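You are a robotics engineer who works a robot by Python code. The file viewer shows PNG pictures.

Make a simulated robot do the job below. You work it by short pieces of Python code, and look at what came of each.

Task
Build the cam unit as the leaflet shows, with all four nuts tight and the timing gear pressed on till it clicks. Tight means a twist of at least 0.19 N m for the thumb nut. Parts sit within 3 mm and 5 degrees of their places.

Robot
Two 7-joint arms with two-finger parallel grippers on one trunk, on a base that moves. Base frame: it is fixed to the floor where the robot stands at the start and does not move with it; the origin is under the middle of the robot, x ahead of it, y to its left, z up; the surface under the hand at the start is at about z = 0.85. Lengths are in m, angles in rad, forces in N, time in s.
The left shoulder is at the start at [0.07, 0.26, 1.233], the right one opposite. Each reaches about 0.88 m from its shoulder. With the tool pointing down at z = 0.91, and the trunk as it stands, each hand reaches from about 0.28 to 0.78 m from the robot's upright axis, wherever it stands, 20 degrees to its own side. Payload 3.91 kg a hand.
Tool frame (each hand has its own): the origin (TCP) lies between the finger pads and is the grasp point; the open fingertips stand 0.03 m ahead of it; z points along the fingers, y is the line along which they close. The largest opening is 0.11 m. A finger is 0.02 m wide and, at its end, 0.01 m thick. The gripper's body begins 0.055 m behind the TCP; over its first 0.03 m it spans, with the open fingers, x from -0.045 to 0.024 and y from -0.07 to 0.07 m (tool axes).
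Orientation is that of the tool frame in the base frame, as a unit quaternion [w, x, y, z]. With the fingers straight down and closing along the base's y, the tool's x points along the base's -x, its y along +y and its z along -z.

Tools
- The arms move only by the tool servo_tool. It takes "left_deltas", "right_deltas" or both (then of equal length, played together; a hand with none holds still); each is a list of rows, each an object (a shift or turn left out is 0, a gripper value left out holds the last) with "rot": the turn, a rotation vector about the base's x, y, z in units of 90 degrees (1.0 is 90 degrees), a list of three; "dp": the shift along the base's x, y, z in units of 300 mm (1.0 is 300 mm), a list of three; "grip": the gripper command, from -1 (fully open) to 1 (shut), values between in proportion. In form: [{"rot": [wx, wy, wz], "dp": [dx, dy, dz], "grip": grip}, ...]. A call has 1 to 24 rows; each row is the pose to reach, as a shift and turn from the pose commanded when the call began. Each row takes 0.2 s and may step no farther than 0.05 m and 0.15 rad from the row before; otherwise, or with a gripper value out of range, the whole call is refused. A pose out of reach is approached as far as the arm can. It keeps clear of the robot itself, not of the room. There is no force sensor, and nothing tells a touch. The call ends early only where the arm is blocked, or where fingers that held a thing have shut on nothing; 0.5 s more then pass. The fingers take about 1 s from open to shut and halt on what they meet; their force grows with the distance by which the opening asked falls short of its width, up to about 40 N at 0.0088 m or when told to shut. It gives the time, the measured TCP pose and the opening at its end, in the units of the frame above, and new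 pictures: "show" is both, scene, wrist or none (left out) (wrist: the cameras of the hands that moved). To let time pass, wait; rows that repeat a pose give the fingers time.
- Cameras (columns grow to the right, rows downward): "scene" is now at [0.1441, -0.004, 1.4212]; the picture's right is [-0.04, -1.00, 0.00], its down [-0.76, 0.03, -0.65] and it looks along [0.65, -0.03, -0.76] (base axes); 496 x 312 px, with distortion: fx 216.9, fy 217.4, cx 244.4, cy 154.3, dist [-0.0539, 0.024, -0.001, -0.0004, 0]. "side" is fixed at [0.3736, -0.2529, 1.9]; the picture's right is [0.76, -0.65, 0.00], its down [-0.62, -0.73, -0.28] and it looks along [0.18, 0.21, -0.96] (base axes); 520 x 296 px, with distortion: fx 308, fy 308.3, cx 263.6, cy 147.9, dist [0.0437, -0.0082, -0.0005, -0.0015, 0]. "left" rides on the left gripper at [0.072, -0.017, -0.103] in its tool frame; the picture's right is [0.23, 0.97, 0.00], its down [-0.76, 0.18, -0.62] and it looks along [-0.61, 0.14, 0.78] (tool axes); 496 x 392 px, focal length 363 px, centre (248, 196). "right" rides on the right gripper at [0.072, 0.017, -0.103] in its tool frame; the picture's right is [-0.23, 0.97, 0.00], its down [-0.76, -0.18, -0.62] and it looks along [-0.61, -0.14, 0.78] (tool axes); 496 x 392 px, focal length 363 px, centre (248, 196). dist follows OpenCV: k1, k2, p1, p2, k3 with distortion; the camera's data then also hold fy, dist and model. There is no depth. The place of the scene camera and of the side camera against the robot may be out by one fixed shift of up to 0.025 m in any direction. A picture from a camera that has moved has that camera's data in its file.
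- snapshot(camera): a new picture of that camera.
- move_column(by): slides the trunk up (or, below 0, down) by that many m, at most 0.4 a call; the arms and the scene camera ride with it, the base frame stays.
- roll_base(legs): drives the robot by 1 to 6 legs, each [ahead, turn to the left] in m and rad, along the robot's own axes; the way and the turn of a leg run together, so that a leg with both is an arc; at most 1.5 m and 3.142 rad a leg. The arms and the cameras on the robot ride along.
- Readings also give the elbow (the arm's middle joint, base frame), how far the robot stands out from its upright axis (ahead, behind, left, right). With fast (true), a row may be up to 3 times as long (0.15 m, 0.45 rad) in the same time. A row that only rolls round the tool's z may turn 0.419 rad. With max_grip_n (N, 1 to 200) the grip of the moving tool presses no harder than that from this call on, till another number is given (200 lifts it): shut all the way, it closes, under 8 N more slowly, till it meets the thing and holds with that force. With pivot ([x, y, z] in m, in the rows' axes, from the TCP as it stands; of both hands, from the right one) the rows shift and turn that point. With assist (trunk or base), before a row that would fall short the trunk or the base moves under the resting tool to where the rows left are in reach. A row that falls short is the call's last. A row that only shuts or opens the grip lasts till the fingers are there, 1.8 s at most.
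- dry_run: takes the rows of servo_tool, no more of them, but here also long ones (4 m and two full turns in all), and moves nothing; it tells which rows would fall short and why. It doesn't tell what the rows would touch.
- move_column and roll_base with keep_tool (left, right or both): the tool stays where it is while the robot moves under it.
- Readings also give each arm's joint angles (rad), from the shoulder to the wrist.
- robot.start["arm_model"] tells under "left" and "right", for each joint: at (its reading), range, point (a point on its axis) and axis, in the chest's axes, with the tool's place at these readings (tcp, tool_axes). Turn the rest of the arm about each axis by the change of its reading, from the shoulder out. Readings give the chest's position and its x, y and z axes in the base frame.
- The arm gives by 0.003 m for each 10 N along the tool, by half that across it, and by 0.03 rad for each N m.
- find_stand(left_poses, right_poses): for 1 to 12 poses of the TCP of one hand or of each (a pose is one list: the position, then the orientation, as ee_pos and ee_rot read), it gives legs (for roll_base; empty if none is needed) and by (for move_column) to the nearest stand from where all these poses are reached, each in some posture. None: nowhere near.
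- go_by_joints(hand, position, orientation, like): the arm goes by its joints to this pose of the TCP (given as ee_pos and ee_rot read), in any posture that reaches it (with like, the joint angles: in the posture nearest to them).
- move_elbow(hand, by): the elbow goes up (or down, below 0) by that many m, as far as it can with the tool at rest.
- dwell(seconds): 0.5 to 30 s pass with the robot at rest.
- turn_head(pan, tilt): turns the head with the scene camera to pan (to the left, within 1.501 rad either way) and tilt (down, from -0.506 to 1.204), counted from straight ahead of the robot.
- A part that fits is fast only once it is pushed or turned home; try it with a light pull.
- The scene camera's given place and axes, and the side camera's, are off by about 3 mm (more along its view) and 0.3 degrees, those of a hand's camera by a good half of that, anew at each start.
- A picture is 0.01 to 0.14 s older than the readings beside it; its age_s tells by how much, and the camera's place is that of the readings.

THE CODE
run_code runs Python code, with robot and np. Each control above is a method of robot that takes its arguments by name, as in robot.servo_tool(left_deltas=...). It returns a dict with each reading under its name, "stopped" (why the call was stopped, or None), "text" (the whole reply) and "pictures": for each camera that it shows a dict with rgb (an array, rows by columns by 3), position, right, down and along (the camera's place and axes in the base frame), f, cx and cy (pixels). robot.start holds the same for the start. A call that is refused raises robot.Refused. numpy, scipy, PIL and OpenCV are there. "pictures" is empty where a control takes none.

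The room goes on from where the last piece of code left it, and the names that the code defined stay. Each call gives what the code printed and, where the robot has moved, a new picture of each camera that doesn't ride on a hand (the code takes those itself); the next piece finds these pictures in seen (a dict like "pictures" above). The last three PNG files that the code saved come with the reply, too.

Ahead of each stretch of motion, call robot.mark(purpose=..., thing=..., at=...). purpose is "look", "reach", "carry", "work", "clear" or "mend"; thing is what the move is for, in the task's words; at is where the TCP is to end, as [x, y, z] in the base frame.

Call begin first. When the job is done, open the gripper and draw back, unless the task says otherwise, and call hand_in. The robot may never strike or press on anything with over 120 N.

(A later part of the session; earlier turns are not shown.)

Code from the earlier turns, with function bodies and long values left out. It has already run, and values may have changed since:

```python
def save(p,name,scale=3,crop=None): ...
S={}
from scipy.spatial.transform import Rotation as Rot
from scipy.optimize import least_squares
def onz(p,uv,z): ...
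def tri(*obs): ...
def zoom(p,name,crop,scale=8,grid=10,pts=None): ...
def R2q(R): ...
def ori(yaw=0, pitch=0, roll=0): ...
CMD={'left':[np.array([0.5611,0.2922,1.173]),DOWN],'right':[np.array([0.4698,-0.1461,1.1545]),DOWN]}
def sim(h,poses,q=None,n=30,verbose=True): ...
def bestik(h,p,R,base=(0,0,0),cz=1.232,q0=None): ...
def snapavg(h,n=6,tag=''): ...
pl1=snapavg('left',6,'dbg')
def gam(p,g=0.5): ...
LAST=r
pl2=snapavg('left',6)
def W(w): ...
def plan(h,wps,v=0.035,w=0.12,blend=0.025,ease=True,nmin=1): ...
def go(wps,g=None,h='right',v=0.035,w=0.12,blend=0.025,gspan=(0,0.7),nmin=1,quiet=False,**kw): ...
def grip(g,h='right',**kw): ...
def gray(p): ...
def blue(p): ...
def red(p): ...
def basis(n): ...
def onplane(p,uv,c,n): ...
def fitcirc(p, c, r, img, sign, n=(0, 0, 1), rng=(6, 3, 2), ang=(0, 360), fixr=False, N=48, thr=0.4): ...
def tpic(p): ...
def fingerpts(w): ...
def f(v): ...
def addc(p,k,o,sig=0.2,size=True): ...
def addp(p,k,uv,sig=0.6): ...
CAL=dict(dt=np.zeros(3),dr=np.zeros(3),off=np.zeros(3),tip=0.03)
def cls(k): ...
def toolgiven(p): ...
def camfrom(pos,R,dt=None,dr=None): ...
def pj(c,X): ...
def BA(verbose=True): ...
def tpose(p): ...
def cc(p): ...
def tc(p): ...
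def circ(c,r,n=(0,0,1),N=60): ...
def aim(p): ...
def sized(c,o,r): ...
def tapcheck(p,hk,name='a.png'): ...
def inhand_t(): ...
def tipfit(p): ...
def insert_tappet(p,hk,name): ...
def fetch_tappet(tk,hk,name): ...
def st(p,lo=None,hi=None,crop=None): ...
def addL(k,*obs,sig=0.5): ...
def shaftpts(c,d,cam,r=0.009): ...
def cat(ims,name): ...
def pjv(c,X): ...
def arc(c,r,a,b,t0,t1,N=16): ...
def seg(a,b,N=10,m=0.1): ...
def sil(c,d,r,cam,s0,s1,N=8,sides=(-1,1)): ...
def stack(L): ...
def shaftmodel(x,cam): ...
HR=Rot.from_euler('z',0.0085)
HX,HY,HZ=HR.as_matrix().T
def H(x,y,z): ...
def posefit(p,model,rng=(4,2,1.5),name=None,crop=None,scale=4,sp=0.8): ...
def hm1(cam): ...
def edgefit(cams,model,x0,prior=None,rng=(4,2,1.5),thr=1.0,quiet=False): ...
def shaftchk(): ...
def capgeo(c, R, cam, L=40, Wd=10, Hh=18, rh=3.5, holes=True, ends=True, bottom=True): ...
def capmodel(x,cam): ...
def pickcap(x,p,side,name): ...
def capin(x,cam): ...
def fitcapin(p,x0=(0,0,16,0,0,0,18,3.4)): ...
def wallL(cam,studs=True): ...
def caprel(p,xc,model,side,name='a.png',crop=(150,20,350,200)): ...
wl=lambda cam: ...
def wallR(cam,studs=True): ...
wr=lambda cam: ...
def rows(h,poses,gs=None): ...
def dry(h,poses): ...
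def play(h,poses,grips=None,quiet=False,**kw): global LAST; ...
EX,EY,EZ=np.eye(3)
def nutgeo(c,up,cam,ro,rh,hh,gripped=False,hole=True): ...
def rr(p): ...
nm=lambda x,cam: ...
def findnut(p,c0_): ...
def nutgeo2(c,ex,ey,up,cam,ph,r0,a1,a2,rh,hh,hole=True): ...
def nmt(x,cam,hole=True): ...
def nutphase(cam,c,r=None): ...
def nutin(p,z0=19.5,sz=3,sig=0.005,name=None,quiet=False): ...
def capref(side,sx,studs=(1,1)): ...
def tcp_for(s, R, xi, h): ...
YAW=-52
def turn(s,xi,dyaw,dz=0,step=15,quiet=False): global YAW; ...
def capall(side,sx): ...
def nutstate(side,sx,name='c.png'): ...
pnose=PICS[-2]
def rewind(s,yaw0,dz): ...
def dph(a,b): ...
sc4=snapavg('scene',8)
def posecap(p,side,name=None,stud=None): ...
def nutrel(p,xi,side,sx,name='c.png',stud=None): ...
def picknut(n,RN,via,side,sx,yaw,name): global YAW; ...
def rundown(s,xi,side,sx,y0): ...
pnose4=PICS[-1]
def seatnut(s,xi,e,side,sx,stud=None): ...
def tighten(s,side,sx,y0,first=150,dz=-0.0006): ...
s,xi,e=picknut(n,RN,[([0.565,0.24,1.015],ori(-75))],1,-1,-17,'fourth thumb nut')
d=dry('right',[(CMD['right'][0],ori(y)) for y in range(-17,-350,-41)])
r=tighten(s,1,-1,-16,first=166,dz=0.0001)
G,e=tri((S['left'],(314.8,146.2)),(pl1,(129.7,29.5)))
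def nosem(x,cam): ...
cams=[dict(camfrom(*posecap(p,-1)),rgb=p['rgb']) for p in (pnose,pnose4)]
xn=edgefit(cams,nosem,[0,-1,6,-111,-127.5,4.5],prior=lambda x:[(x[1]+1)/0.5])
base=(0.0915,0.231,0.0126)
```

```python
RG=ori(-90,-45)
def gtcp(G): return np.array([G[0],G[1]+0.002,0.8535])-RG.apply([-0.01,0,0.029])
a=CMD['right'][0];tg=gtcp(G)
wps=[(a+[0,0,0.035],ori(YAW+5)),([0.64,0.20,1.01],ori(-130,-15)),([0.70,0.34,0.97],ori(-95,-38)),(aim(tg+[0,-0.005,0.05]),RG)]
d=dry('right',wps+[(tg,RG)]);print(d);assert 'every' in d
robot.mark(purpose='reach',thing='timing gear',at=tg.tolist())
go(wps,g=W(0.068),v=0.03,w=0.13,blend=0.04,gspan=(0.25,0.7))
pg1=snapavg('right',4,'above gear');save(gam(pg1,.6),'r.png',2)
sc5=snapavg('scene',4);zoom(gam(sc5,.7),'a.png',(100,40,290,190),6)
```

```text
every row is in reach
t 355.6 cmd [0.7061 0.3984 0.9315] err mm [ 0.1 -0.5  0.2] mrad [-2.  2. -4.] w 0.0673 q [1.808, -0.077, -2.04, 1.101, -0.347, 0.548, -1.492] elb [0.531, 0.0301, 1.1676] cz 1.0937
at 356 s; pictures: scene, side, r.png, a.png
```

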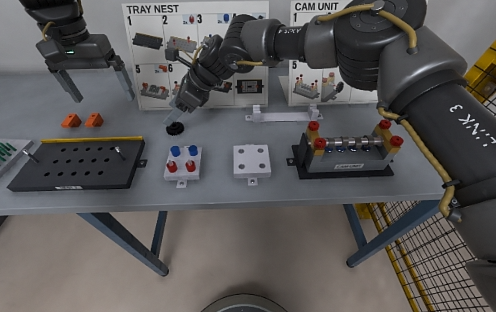

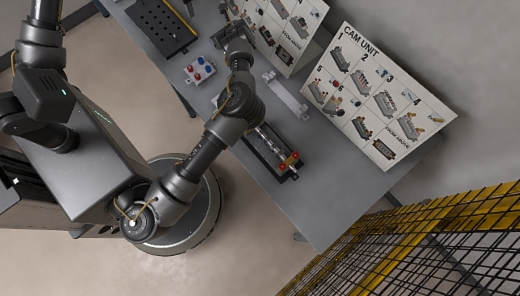

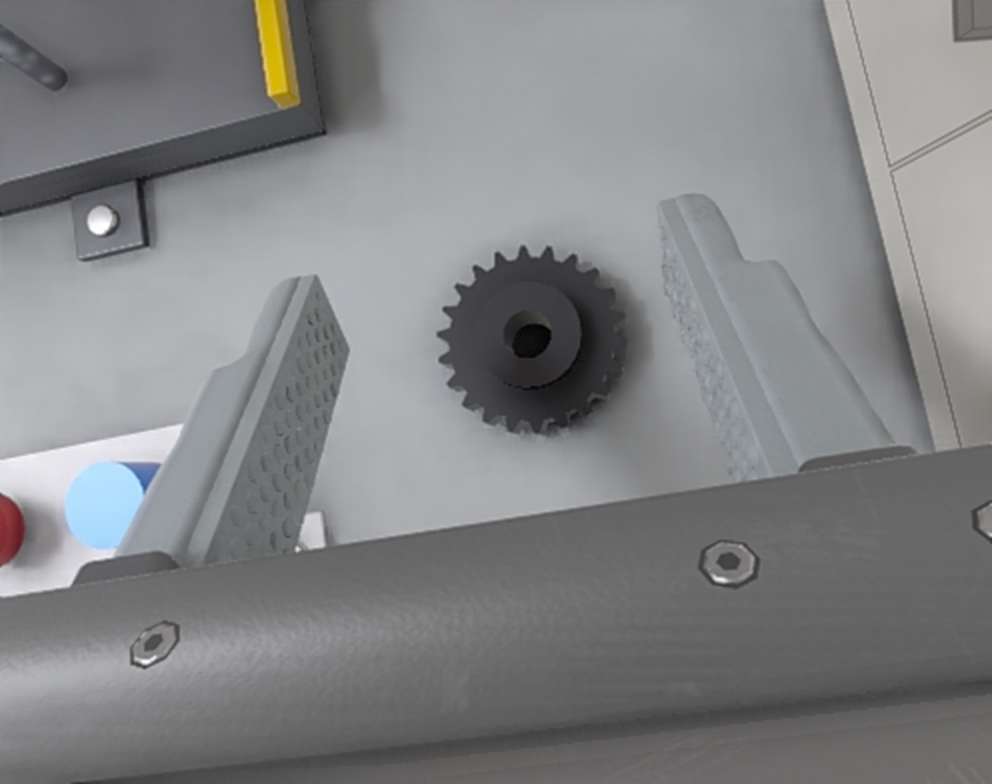

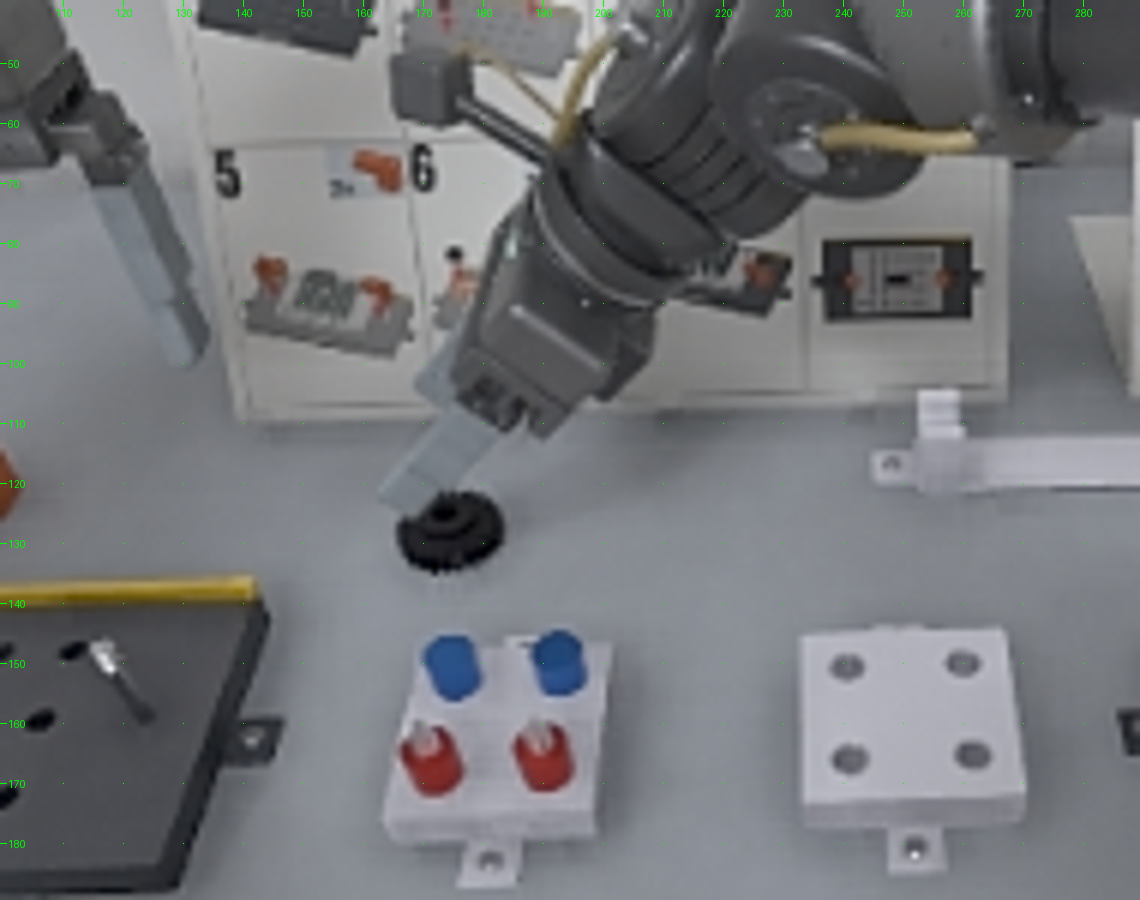

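```python
cg=cc(pg1);im=gam(pg1,.4).mean(2)
o=fitcirc(cg,onz(cg,(263,166.5),0.870),0.006,im,1,rng=(3,2));print(o['c'],o['r'])
print(tri((cg,o['uv']),(S['left'],(314.8,146.2)),(pl1,(129.7,29.5))))
G=o['c'];tg=gtcp(G)
print('blue pin',onz(cg,(53,252),0.89))
go([(aim(tg+[0,0,0.02]),RG),(aim(tg),RG)],v=0.014)
pg2=snapavg('right',6,'at gear');zoom(gam(pg2,.4),'b.png',(140,50,380,230),6)
pl3=snapavg('left',6);zoom(gam(pl3,.6),'a.png',(0,0,200,160),5)
sc5=snapavg('scene',4);zoom(gam(sc5,.7),'c.png',(140,80,240,170),10)
```

```text
[0.7072 0.4146 0.87  ] 0.006206032132759249
(array([0.7065, 0.4152, 0.8689]), [0.69, 0.7, 0.95])
blue pin [0.5981 0.3884 0.89  ]
t 357.0 cmd [0.7079 0.4028 0.8815] err mm [ 1.   0.  -1.2] mrad [-2.  2. -4.] w 0.0673 q [1.719, -0.103, -2.075, 1.051, -0.316, 0.52, -1.536] elb [0.5359, 0.0447, 1.1318] cz 1.0937
at 357 s; pictures: scene, side, b.png, a.png, c.png
```

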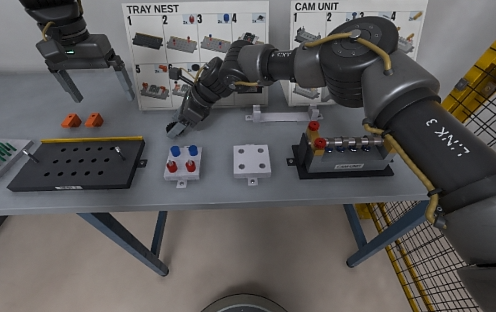

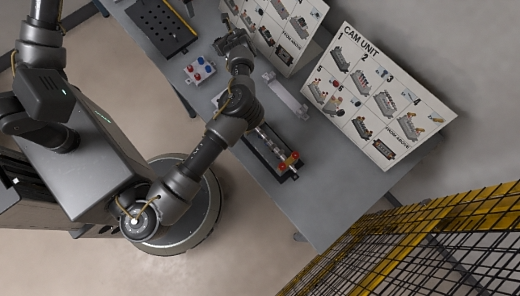

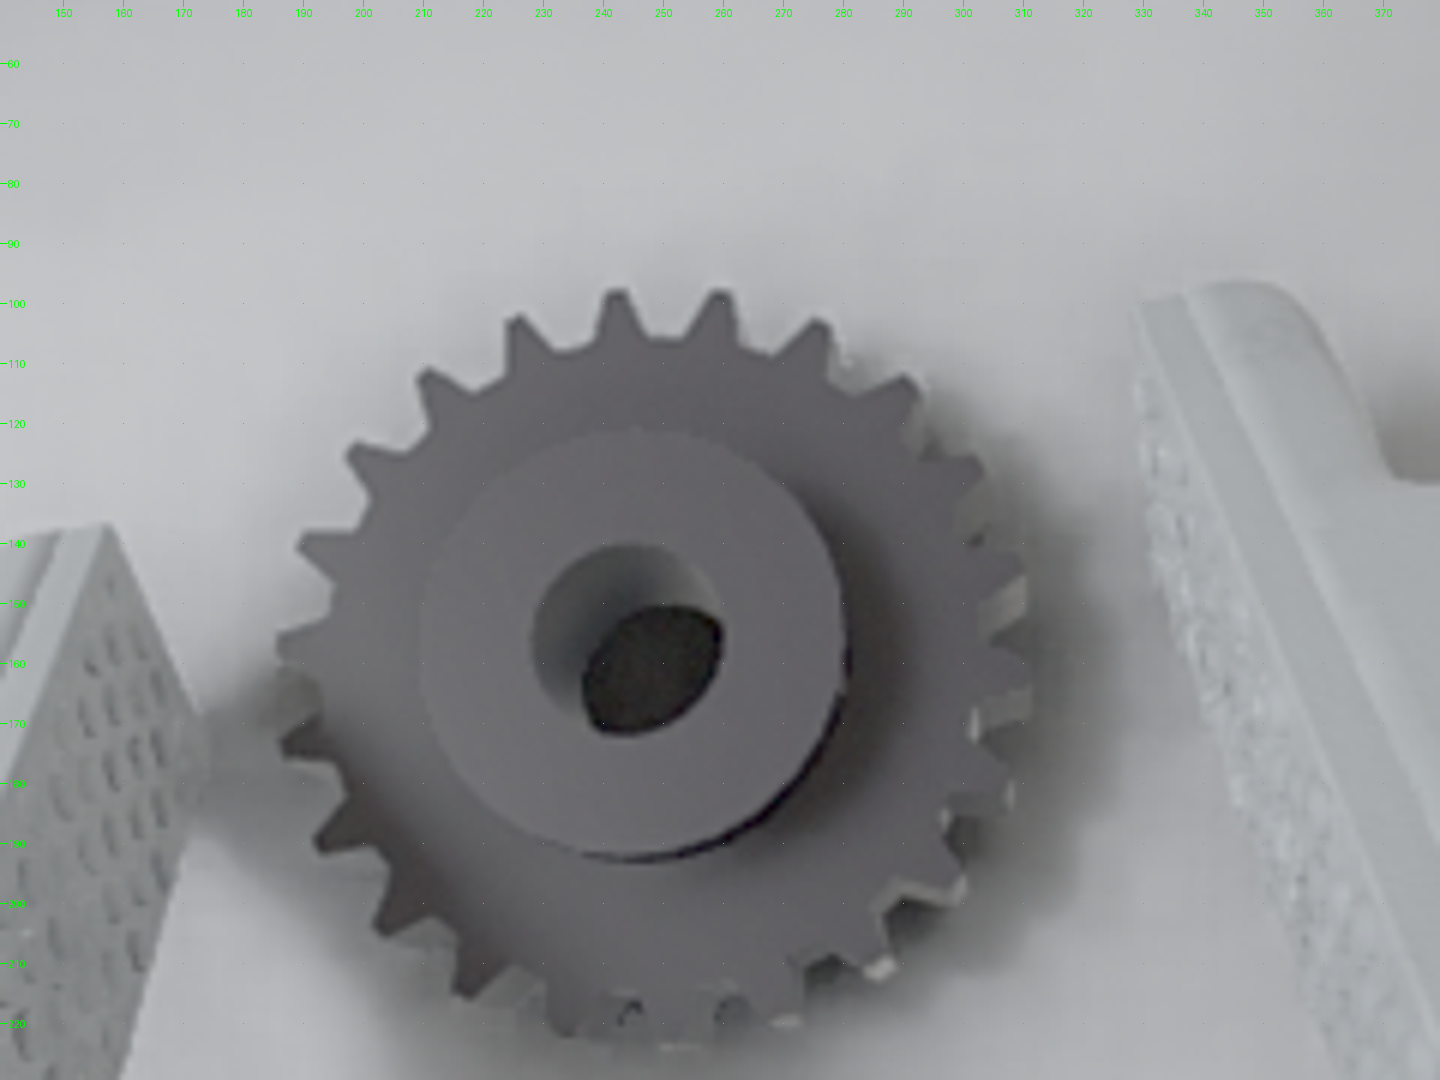

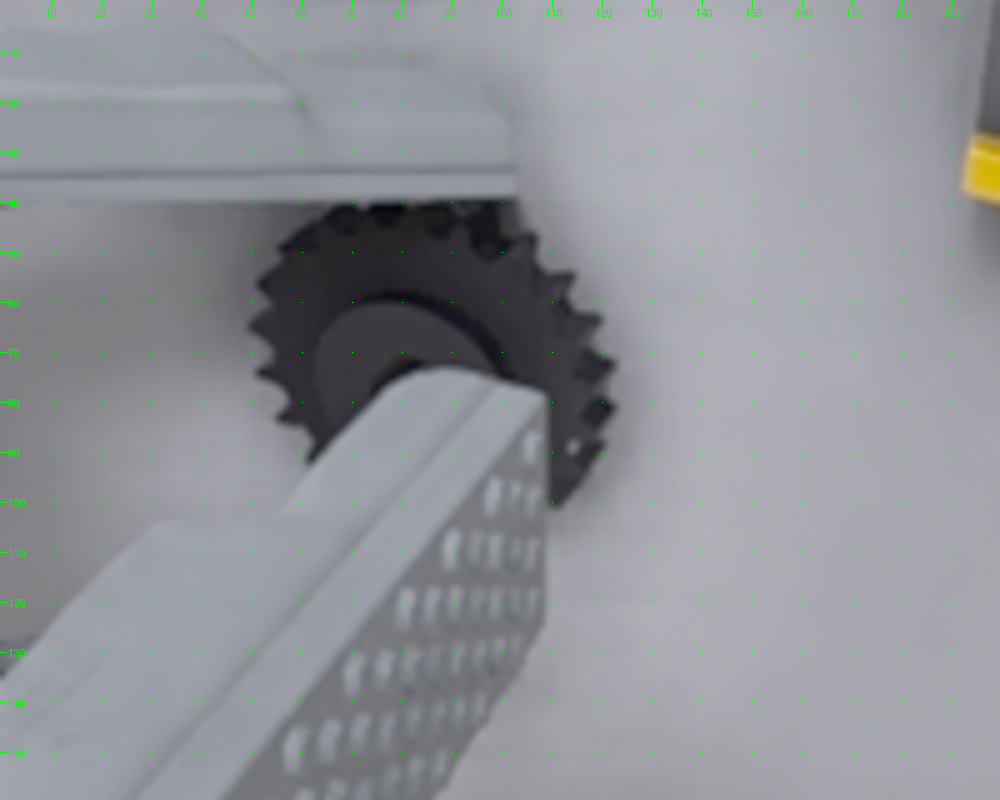

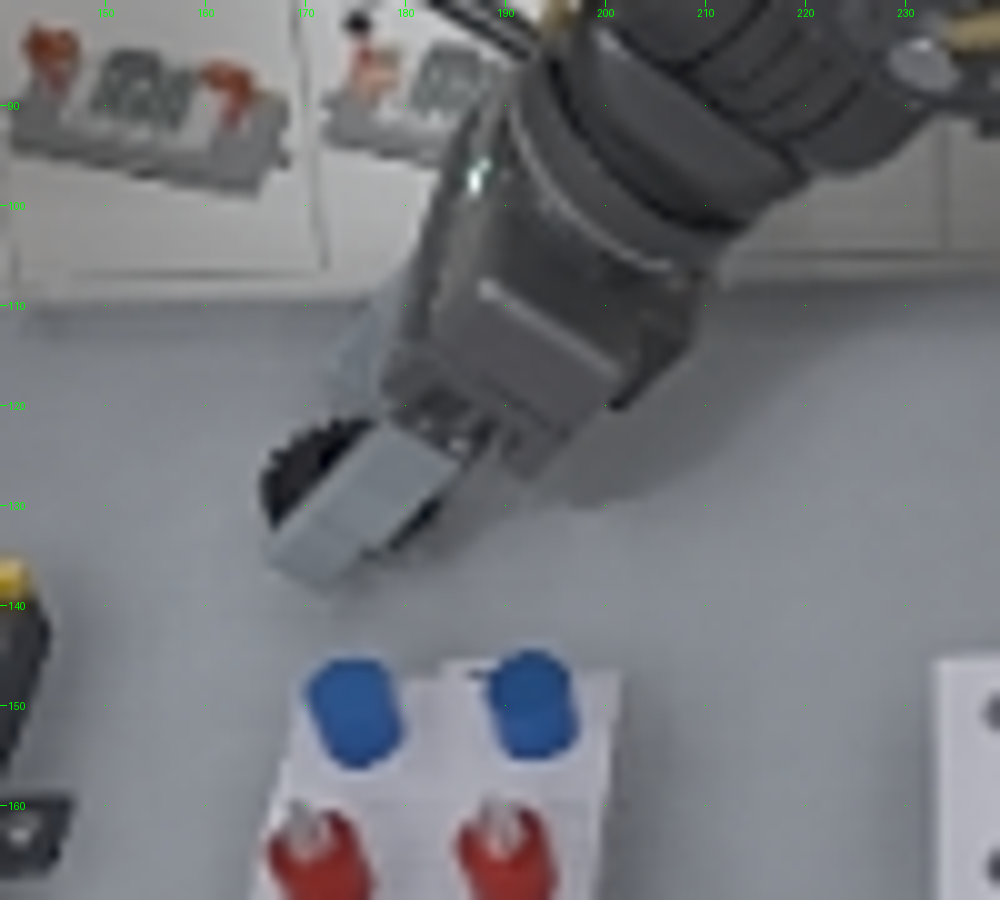

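```python
cg=cc(pg2);im=gam(pg2,.4).mean(2)
ot=fitcirc(cg,onz(cg,(244,156),0.869),0.0061,im,1,rng=(2,1.5));print('bore top',ot['c'],ot['r'])
ob=fitcirc(cg,[ot['c'][0],ot['c'][1],0.851],0.0061,im,-1,ang=(70,185),rng=(2,1.5),fixr=True);print('bore bottom',ob['c'],ob['r'])
tips=np.array([(302,125.8),(291,112.3),(276.5,102.8),(259.8,97.7),(242.5,97.6),(225.4,102.3),(210,111.3),(197.8,124.3),(189.3,139.8),(185.5,156.5),(186.3,173.8),(192,190.3),(202.3,204.5),(216,215.3)])
for z in (0.859,0.861,0.863):
    X=np.array([onz(cg,u,z)[:2] for u in tips]);s_=least_squares(lambda v:np.linalg.norm(X-v[:2],axis=1)-v[2],[0.707,0.415,0.025],x_scale=1e-3);print(z,s_.x,np.degrees(np.arctan2(*(X-s_.x[:2]).T[::-1])).round(1))
pos,R=tpose(pg2);print('pad corner',pos+R.apply([-0.01,0,0.029]))
print(tri((cg,ot['uv']),(cc(pg1),o['uv']),(S['left'],(314.8,146.2)),(pl1,(129.7,29.5))))
```

```text
bore top [0.7072 0.415  0.869 ] 0.006246848661423256
bore bottom [0.708  0.4139 0.851 ] 0.0061
0.859 [0.7067 0.416  0.0264] [  20.2   36.2   52.2   68.3   84.3  100.8  117.3  133.8  150.3  166.3 -177.4 -160.9 -144.5 -128.2]
0.861 [0.7069 0.4155 0.026 ] [  20.2   36.2   52.2   68.3   84.3  100.8  117.3  133.8  150.3  166.3 -177.4 -160.9 -144.5 -128.2]
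0.863 [0.7072 0.415  0.0257] [  20.2   36.2   52.2   68.3   84.3  100.8  117.3  133.8  150.3  166.3 -177.4 -160.9 -144.5 -128.2]
pad corner [0.7079 0.4165 0.8536]
(array([0.7067, 0.4152, 0.8685]), [0.38, 0.44, 0.8, 1.07])
at 357 s; pictures: none, as the robot has not moved
```

```python
grip(1,max_grip_n=200)
pg3=snapavg('right',6,'gear gripped')
assert 0.042<LAST['right_width']<0.054
RF=HR*ori(-270,45)
robot.mark(purpose='carry',thing='timing gear',at=H(0,-146,11).tolist())
a=CMD['right'][0]
go([(a+[0,0,0.03],RG),(a+[-0.02,-0.06,0.10],ori(-97,-40))],v=0.02,blend=0.02)
pg4=snapavg('right',6,'gear lifted')
cat([zoom(gam(p,.4),None,(160,80,340,230),4) for p in(pg3,pg4)],'a.png')
```

```text
t 358.1 cmd [0.7079 0.4028 0.8815] err mm [ 1.   0.2 -0.5] mrad [-2.  2. -4.] w 0.0508 q [1.717, -0.103, -2.075, 1.054, -0.316, 0.518, -1.536] elb [0.5345, 0.0401, 1.1363] cz 1.0937
t 360.2 cmd [0.6879 0.3428 0.9815] err mm [ 0.8 -1.3  1.5] mrad [-1. -1. -0.] w 0.0508 q [1.981, 0.065, -2.03, 1.377, -0.443, 0.445, -1.339] elb [0.5177, -0.0193, 1.2324] cz 1.0931
at 360 s; pictures: scene, side, a.png
```

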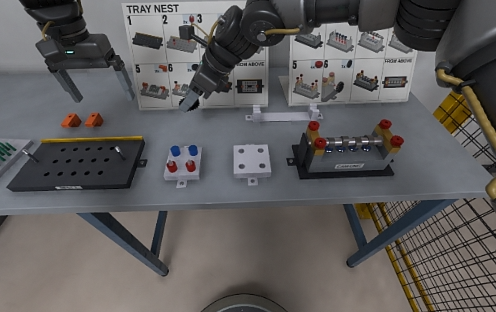

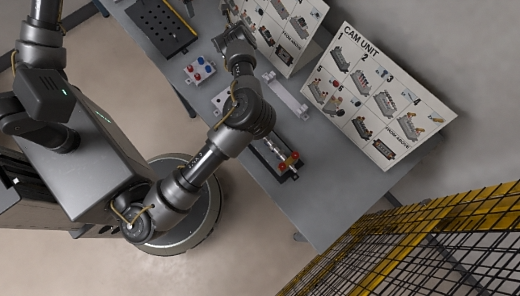

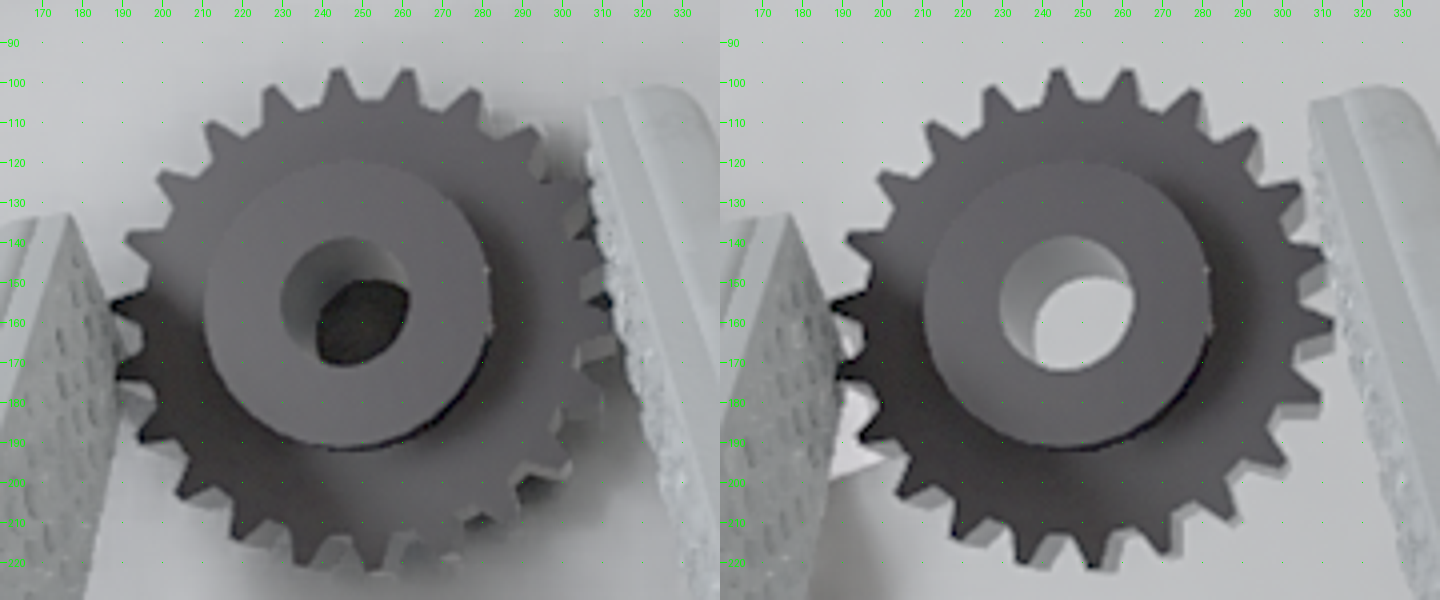

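```python
RX=lambda d:Rot.from_euler('x',d,degrees=True)
wps=[([0.645,0.17,1.04],RX(35)*ori(-165)),([0.585,-0.12,1.03],RX(42)*ori(-252)),([0.577,-0.207,1.0],RF),([0.577,-0.206,0.935],RF)]
print(dry('right',wps+[([0.577,-0.165,0.935],RF)]));sim('right',wps+[([0.577,-0.165,0.935],RF)])
NG=22
def geargeo(x,cam,teeth=range(NG)):
    # x: hub-top centre (3), tilt (2), phase, tip r, root r, hub step, depth of bore's far edge, bore r
    R=Rot.from_rotvec([0,x[3]/1000,0])*Rot.from_rotvec(np.array([1,0,1])/np.sqrt(2)*x[4]/1000)
    up=R.apply(np.array([1,0,-1])/np.sqrt(2));ex=R.apply(EY);ey=np.cross(up,ex);c=x[:3]/1000
    L=[arc(c,x[10]/1000,ex,ey,0,350,36),arc(c-up*x[9]/1000,x[10]/1000,ex,ey,70,185,20)]
    c2=c-up*x[8]/1000;D=lambda t:np.cos(np.radians(t))*ex+np.sin(np.radians(t))*ey
    for k in teeth:
        t=x[5]+k*360/NG
        L.append(arc(c2,x[6]/1000,ex,ey,t-0.4,t+0.4,2));L.append(arc(c2,x[7]/1000,ex,ey,t+6.8,t+9.6,3))
        for sg in(-1,1): L.append(seg(c2+x[7]/1000*D(t+sg*x[11]),c2+x[6]/1000*D(t+sg*x[12]),2,0.35))
    return stack(L)
def gearaxes(x):
    R=Rot.from_rotvec([0,x[3]/1000,0])*Rot.from_rotvec(np.array([1,0,1])/np.sqrt(2)*x[4]/1000)
    return x[:3]/1000,R.apply(np.array([1,0,-1])/np.sqrt(2))
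pos,R=tpose(pg3);c0_=R.inv().apply(onz(cc(pg3),(245.5,154.7),0.8688)-pos)*1000
def gcam(p): return dict(tc(p),rgb=gam(p,.6).mean(2))
x0=np.r_[c0_,0,0,2.7,25.7,22.3,6,14,6.25,4.5,1.3]
pri=lambda x:[((x[:3]-c0_)@np.array([1,0,-1])/1.414)/0.1,x[3]/10,x[4]/10,(x[8]-6)/0.5,(x[9]-14)/3]
xg=edgefit([gcam(pg4)],geargeo,x0,prior=pri,rng=(2.5,1.5,1.2))
zoom(gam(pg4,.5),'a.png',(170,85,330,230),7,pts=pjv(tc(pg4),geargeo(xg,None)[0]))
```

```text
every row is in reach
[0.645 0.17  1.04 ] q [ 2.07  0.48 -1.84  1.67 -0.82  0.58 -0.33] elbow [ 0.478 -0.172  1.252] wrist [0.645 0.061 1.196] err 0.0
[ 0.585 -0.12   1.03 ] q [ 2.12  1.12 -1.86  1.71 -1.21  0.84  0.53] elbow [ 0.337 -0.355  1.186] wrist [ 0.585 -0.247  1.171] err 0.0
[ 0.577 -0.207  1.   ] q [ 2.13  1.17 -2.    1.46 -1.4   0.95  0.41] elbow [ 0.323 -0.365  1.174] wrist [ 0.578 -0.341  1.134] err 0.0
[ 0.577 -0.206  0.935] q [ 1.98  1.21 -1.99  1.51 -1.23  0.89  0.44] elbow [ 0.321 -0.372  1.145] wrist [ 0.578 -0.34   1.069] err 0.0
[ 0.577 -0.165  0.935] q [ 1.93  1.22 -1.92  1.65 -1.12  0.81  0.63] elbow [ 0.321 -0.373  1.14 ] wrist [ 0.578 -0.299  1.069] err 0.0
edgefit n 258 med 0.1 x [ 0.06  0.14 17.16  3.63 -0.84  2.85 25.67 22.21  5.98 17.89  6.5   5.01  1.44]
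at 360 s; pictures: scene, side, a.png
```

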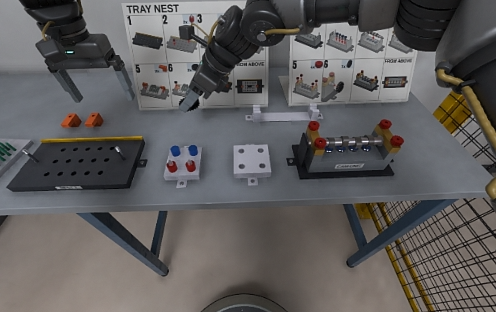

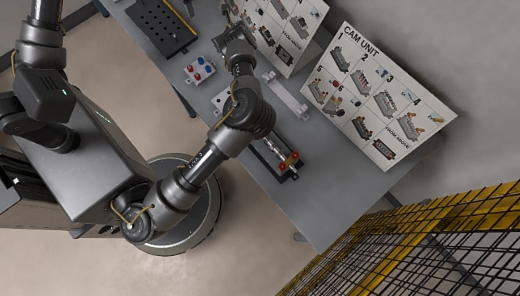

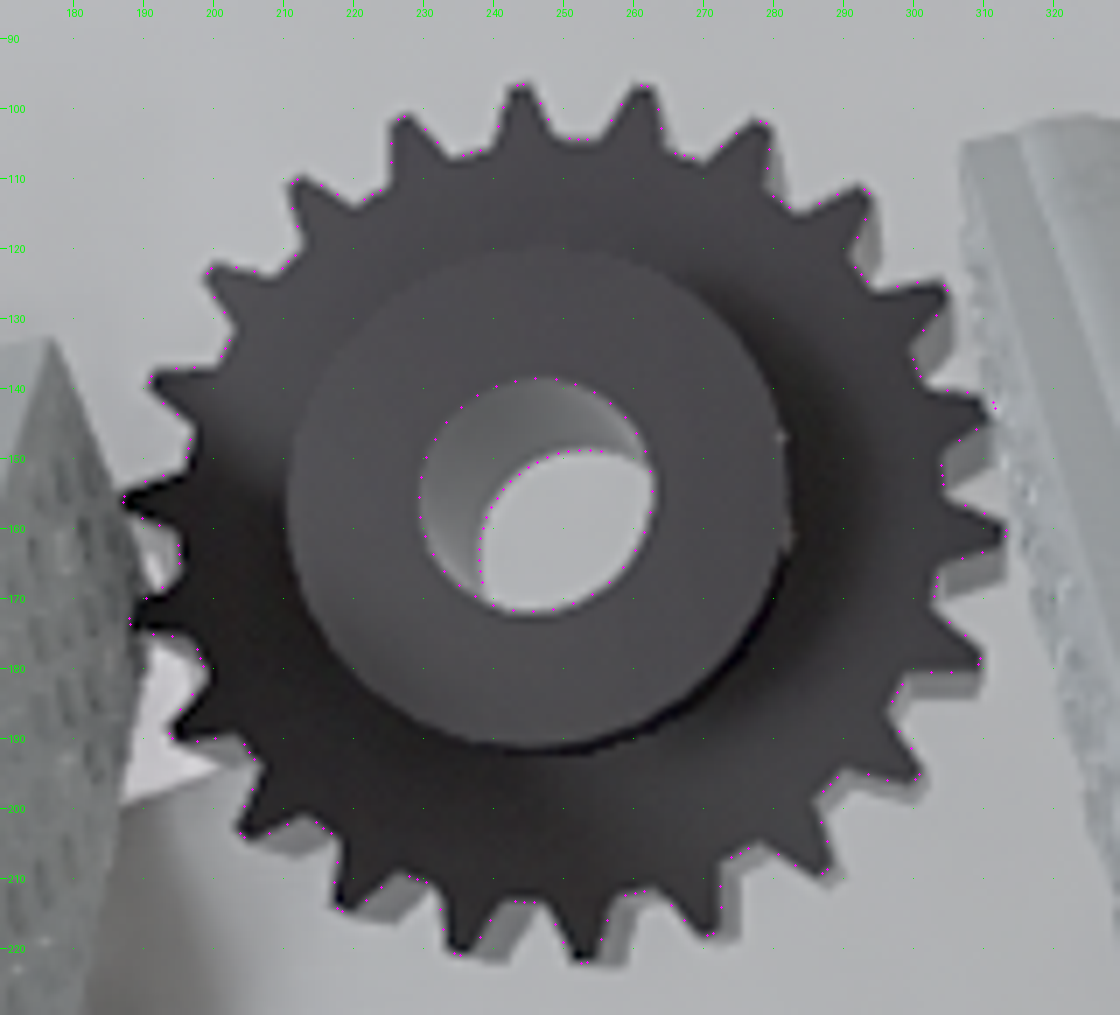

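```python
import inspect
print(CMD['right'][0],CMD['right'][1].as_quat())
print(xg, xn)
print(wps)
```

```text
[0.6879 0.3428 0.9815] [ 0.7038  0.6227  0.2562 -0.2266]
[ 0.0602  0.142  17.1617  3.6327 -0.8419  2.8527 25.6681 22.215   5.9793 17.8933  6.5036  5.0094  1.438 ] [  -0.4761   -0.8691    6.0964 -111.4695 -128.364     4.3363]
[([0.645, 0.17, 1.04], Rotation.from_matrix(array([[ 0.9659,  0.2588,  0.    ],
                            [ 0.212 , -0.7912,  0.5736],
                            [ 0.1485, -0.554 , -0.8192]]))), ([0.585, -0.12, 1.03], Rotation.from_matrix(array([[ 0.309 , -0.9511, -0.    ],
                            [-0.7068, -0.2296,  0.6691],
                            [-0.6364, -0.2068, -0.7431]]))), ([0.577, -0.207, 1.0], Rotation.from_matrix(array([[ 0.006 , -1.    , -0.006 ],
                            [-0.7071, -0.0085,  0.7071],
                            [-0.7071,  0.    , -0.7071]]))), ([0.577, -0.206, 0.935], Rotation.from_matrix(array([[ 0.006 , -1.    , -0.006 ],
                            [-0.7071, -0.0085,  0.7071],
                            [-0.7071,  0.    , -0.7071]])))]
at 360 s; pictures: none, as the robot has not moved
```

```python
print(CAL)
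s=robot.snapshot(camera='scene')['pictures']['scene'];d=robot.snapshot(camera='side')['pictures']['side']
zoom(s,'a.png',(0,0,496,312),3,grid=0);zoom(d,'b.png',(0,0,520,296),3,grid=0)
```

```text
{'dt': array([0.0009, 0.0008, 0.001 ]), 'dr': array([-0.0002,  0.0007, -0.001 ]), 'off': array([-0.0007,  0.0004, -0.0005]), 'tip': np.float64(0.02887017372609392)}
at 360 s; pictures: a.png, b.png
```

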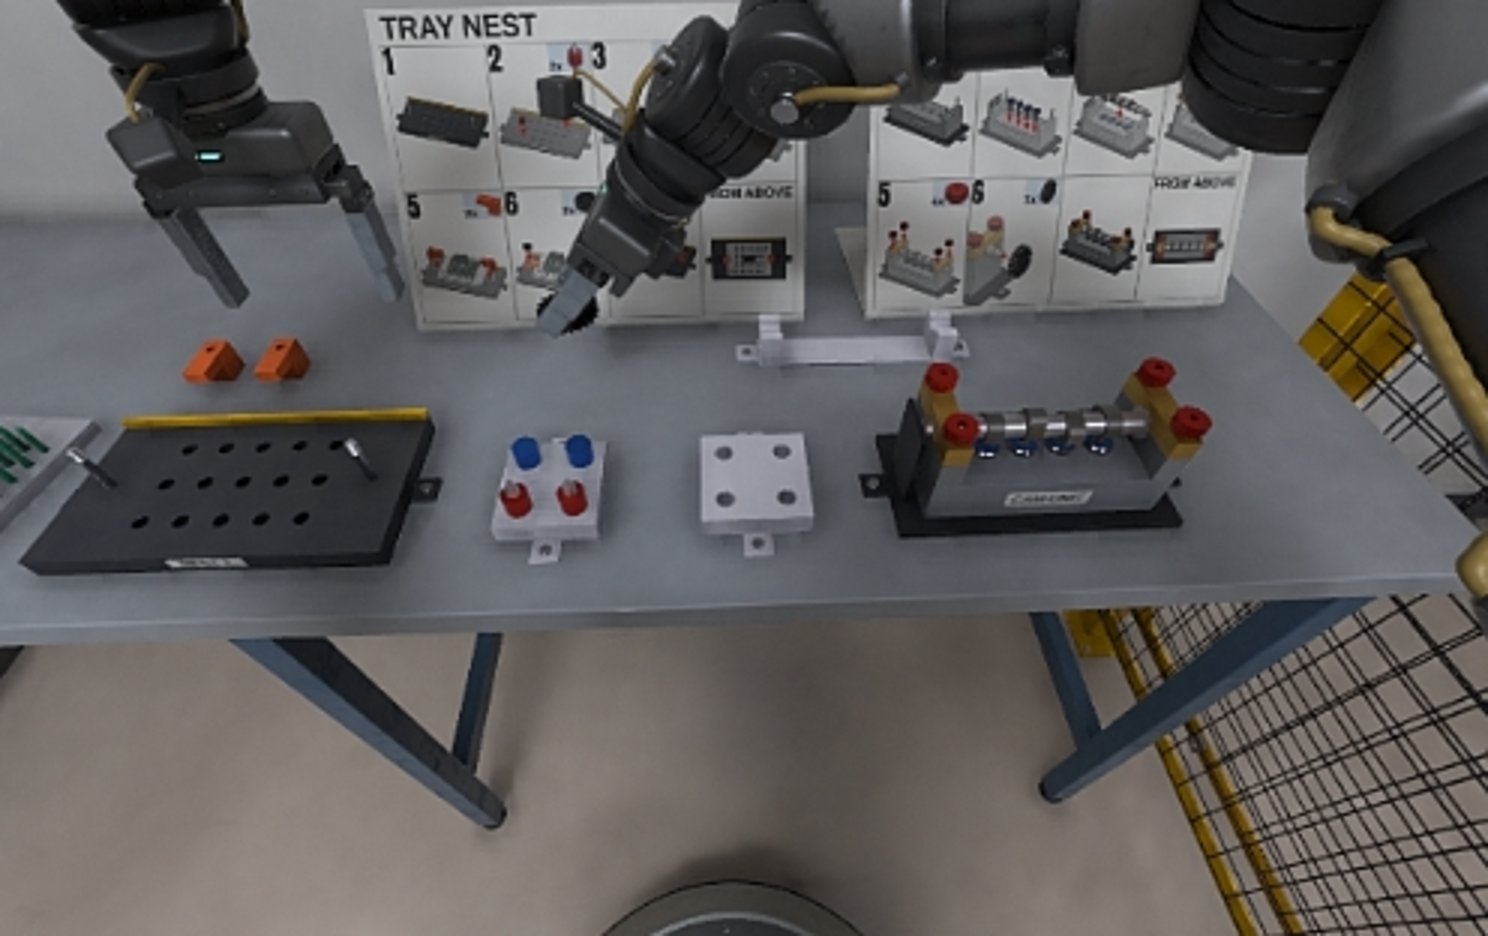

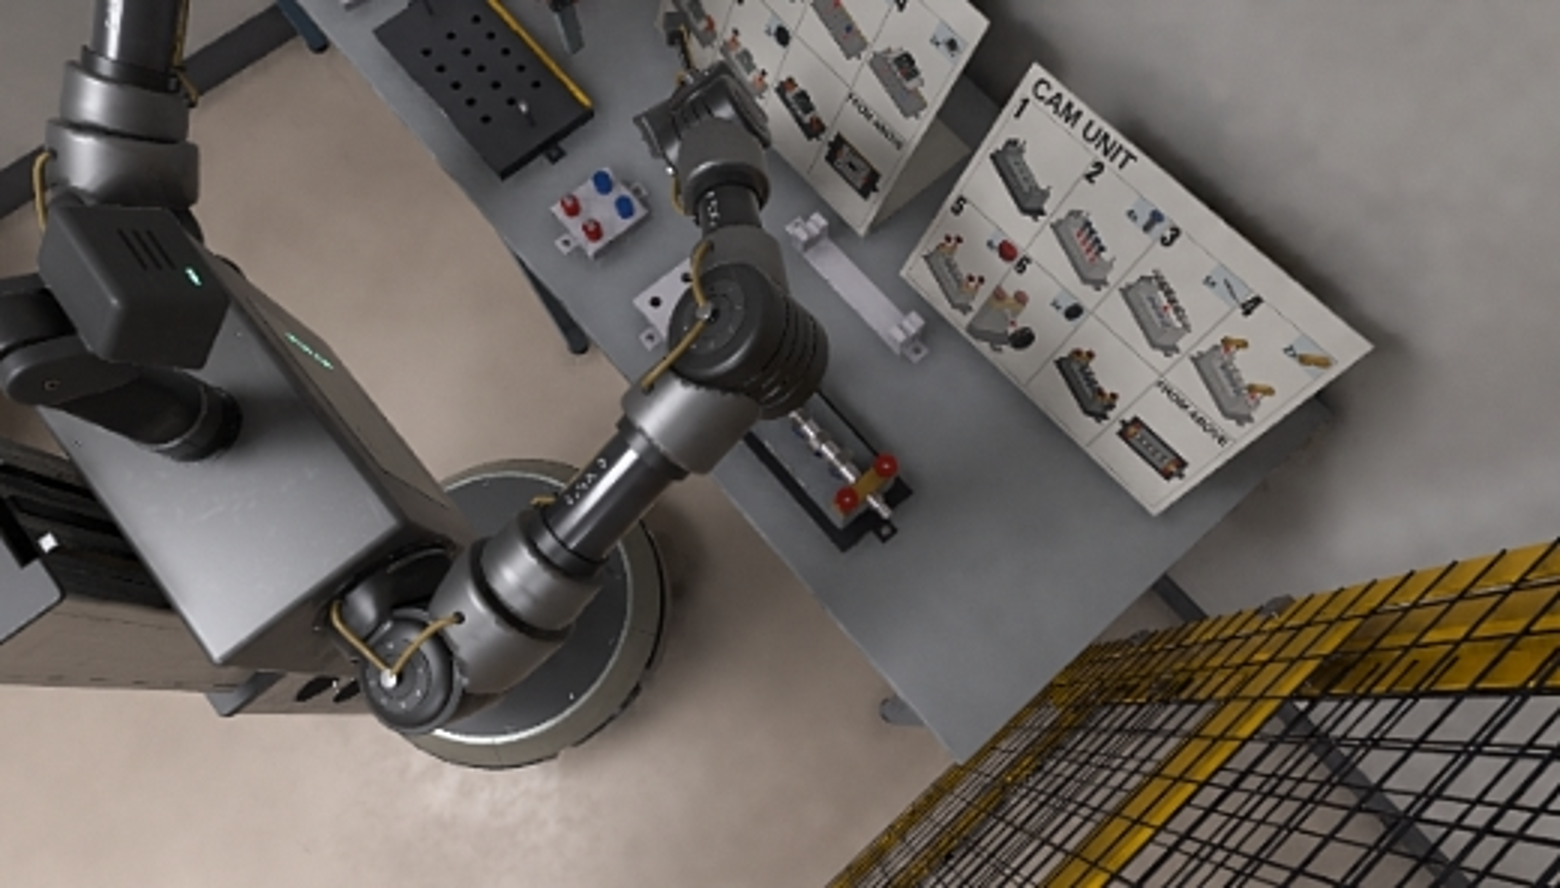

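```python
robot.mark(purpose='carry',thing='timing gear',at=[0.576,-0.2,0.935])
w2=wps[:3]+[([0.577,-0.2065,0.98],RF)]
r=go(w2,v=0.03,w=0.13,blend=0.03)
pA=snapavg('right',6,'gearA')
zoom(gam(pA,.7),'a.png',(0,0,496,392),3,grid=50)
```

```text
t 365.5 cmd [ 0.5791 -0.1838  1.008 ] err mm [-0.2  0.6  0.7] mrad [ 2. -3.  3.] w 0.0508 q [2.199, 1.159, -2.061, 1.552, -1.279, 0.946, 0.473] elb [0.3217, -0.3611, 1.1837] cz 1.0932
t 366.4 cmd [ 0.577  -0.2065  0.98  ] err mm [ 1.  -1.   0.2] mrad [-4. -2.  6.] w 0.0508 q [2.149, 1.173, -2.096, 1.484, -1.295, 0.955, 0.435] elb [0.3231, -0.3626, 1.1715] cz 1.0932
at 366 s; pictures: scene, side, a.png
```

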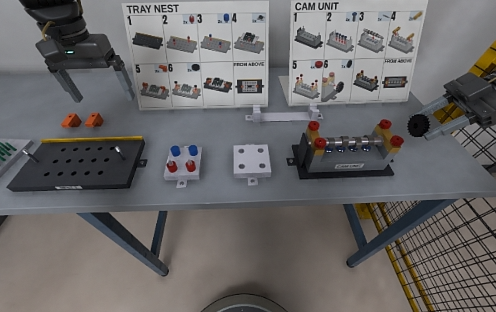

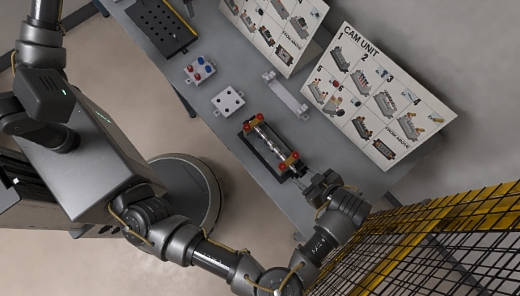

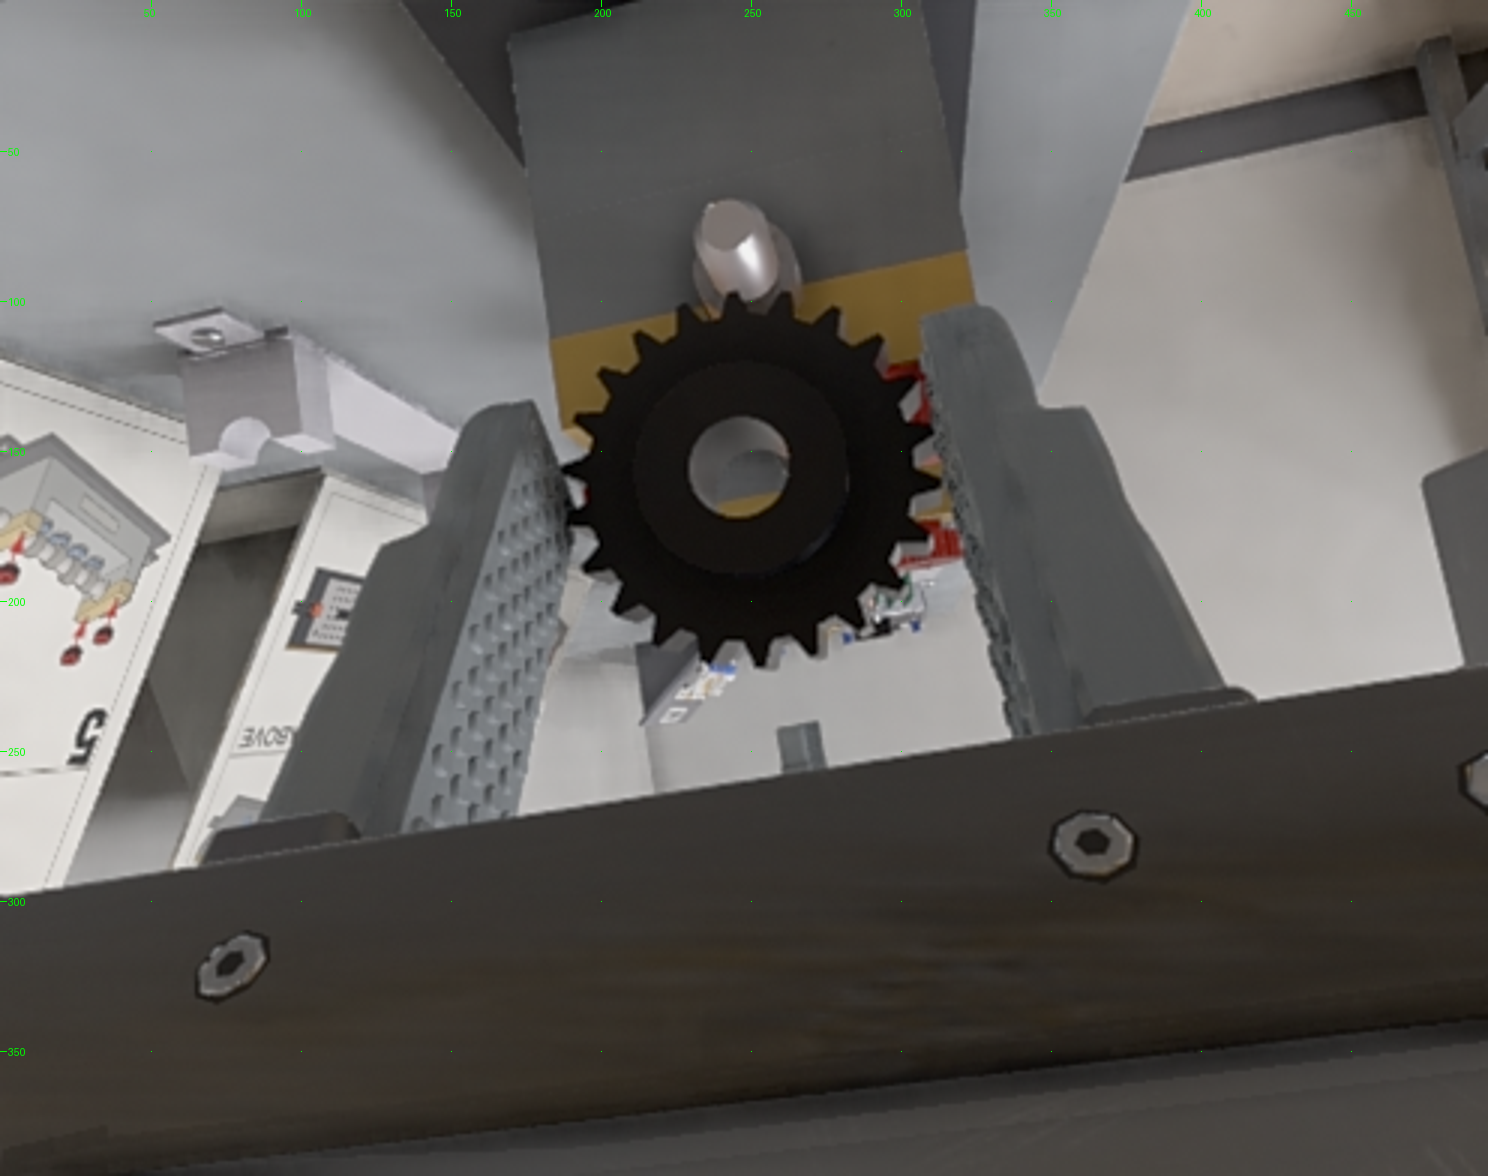

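```python
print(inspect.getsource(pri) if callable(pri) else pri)
xg2=edgefit([gcam(pA)],geargeo,xg,prior=pri)
cam=tc(pA)
zoom(gam(pA,.5),'a.png',(170,80,330,240),7,pts=pjv(cam,geargeo(xg2,cam)[0]))
def endm(cam,nose=True):
    c=H(xn[0],0,xn[1]);d=HY
    L=[seg(H(40,-98,-3),H(40,-98,-60),20),seg(H(-40,-98,-3),H(-40,-98,-60),20),seg(H(40,-98,-0.7),H(20,-98,-0.7),10),seg(H(-40,-98,-0.7),H(-14,-98,-0.7),10)]
    if nose:
        L+=sil(c,d,xn[2]/1000,cam,-0.114,-0.124,10)+[arc(c+d*xn[4]/1000,xn[5]/1000,HZ,HX,0,345,24)]
    return stack(L)
c=cc(pA);zoom(gam(pA,.7),'b.png',(160,0,340,160),6,pts=pjv(c,endm(c)[0]))
print(tpose(pA)[0],(tpose(pA)[1]*RF.inv()).as_rotvec()*1000)
PA=posefit(pA,endm,name='c.png',crop=(200,50,290,120),scale=12)
print(PA[0],(PA[1]*RF.inv()).as_rotvec()*1000)
```

```text
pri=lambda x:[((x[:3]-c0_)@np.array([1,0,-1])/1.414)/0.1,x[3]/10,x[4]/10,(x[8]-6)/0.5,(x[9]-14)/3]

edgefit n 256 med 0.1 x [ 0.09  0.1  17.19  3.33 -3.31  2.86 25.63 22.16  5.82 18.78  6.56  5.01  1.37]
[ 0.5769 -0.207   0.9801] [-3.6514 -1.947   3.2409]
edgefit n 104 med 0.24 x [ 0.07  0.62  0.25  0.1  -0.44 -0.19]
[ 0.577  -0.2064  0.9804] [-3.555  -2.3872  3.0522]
at 366 s; pictures: a.png, b.png, c.png
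```

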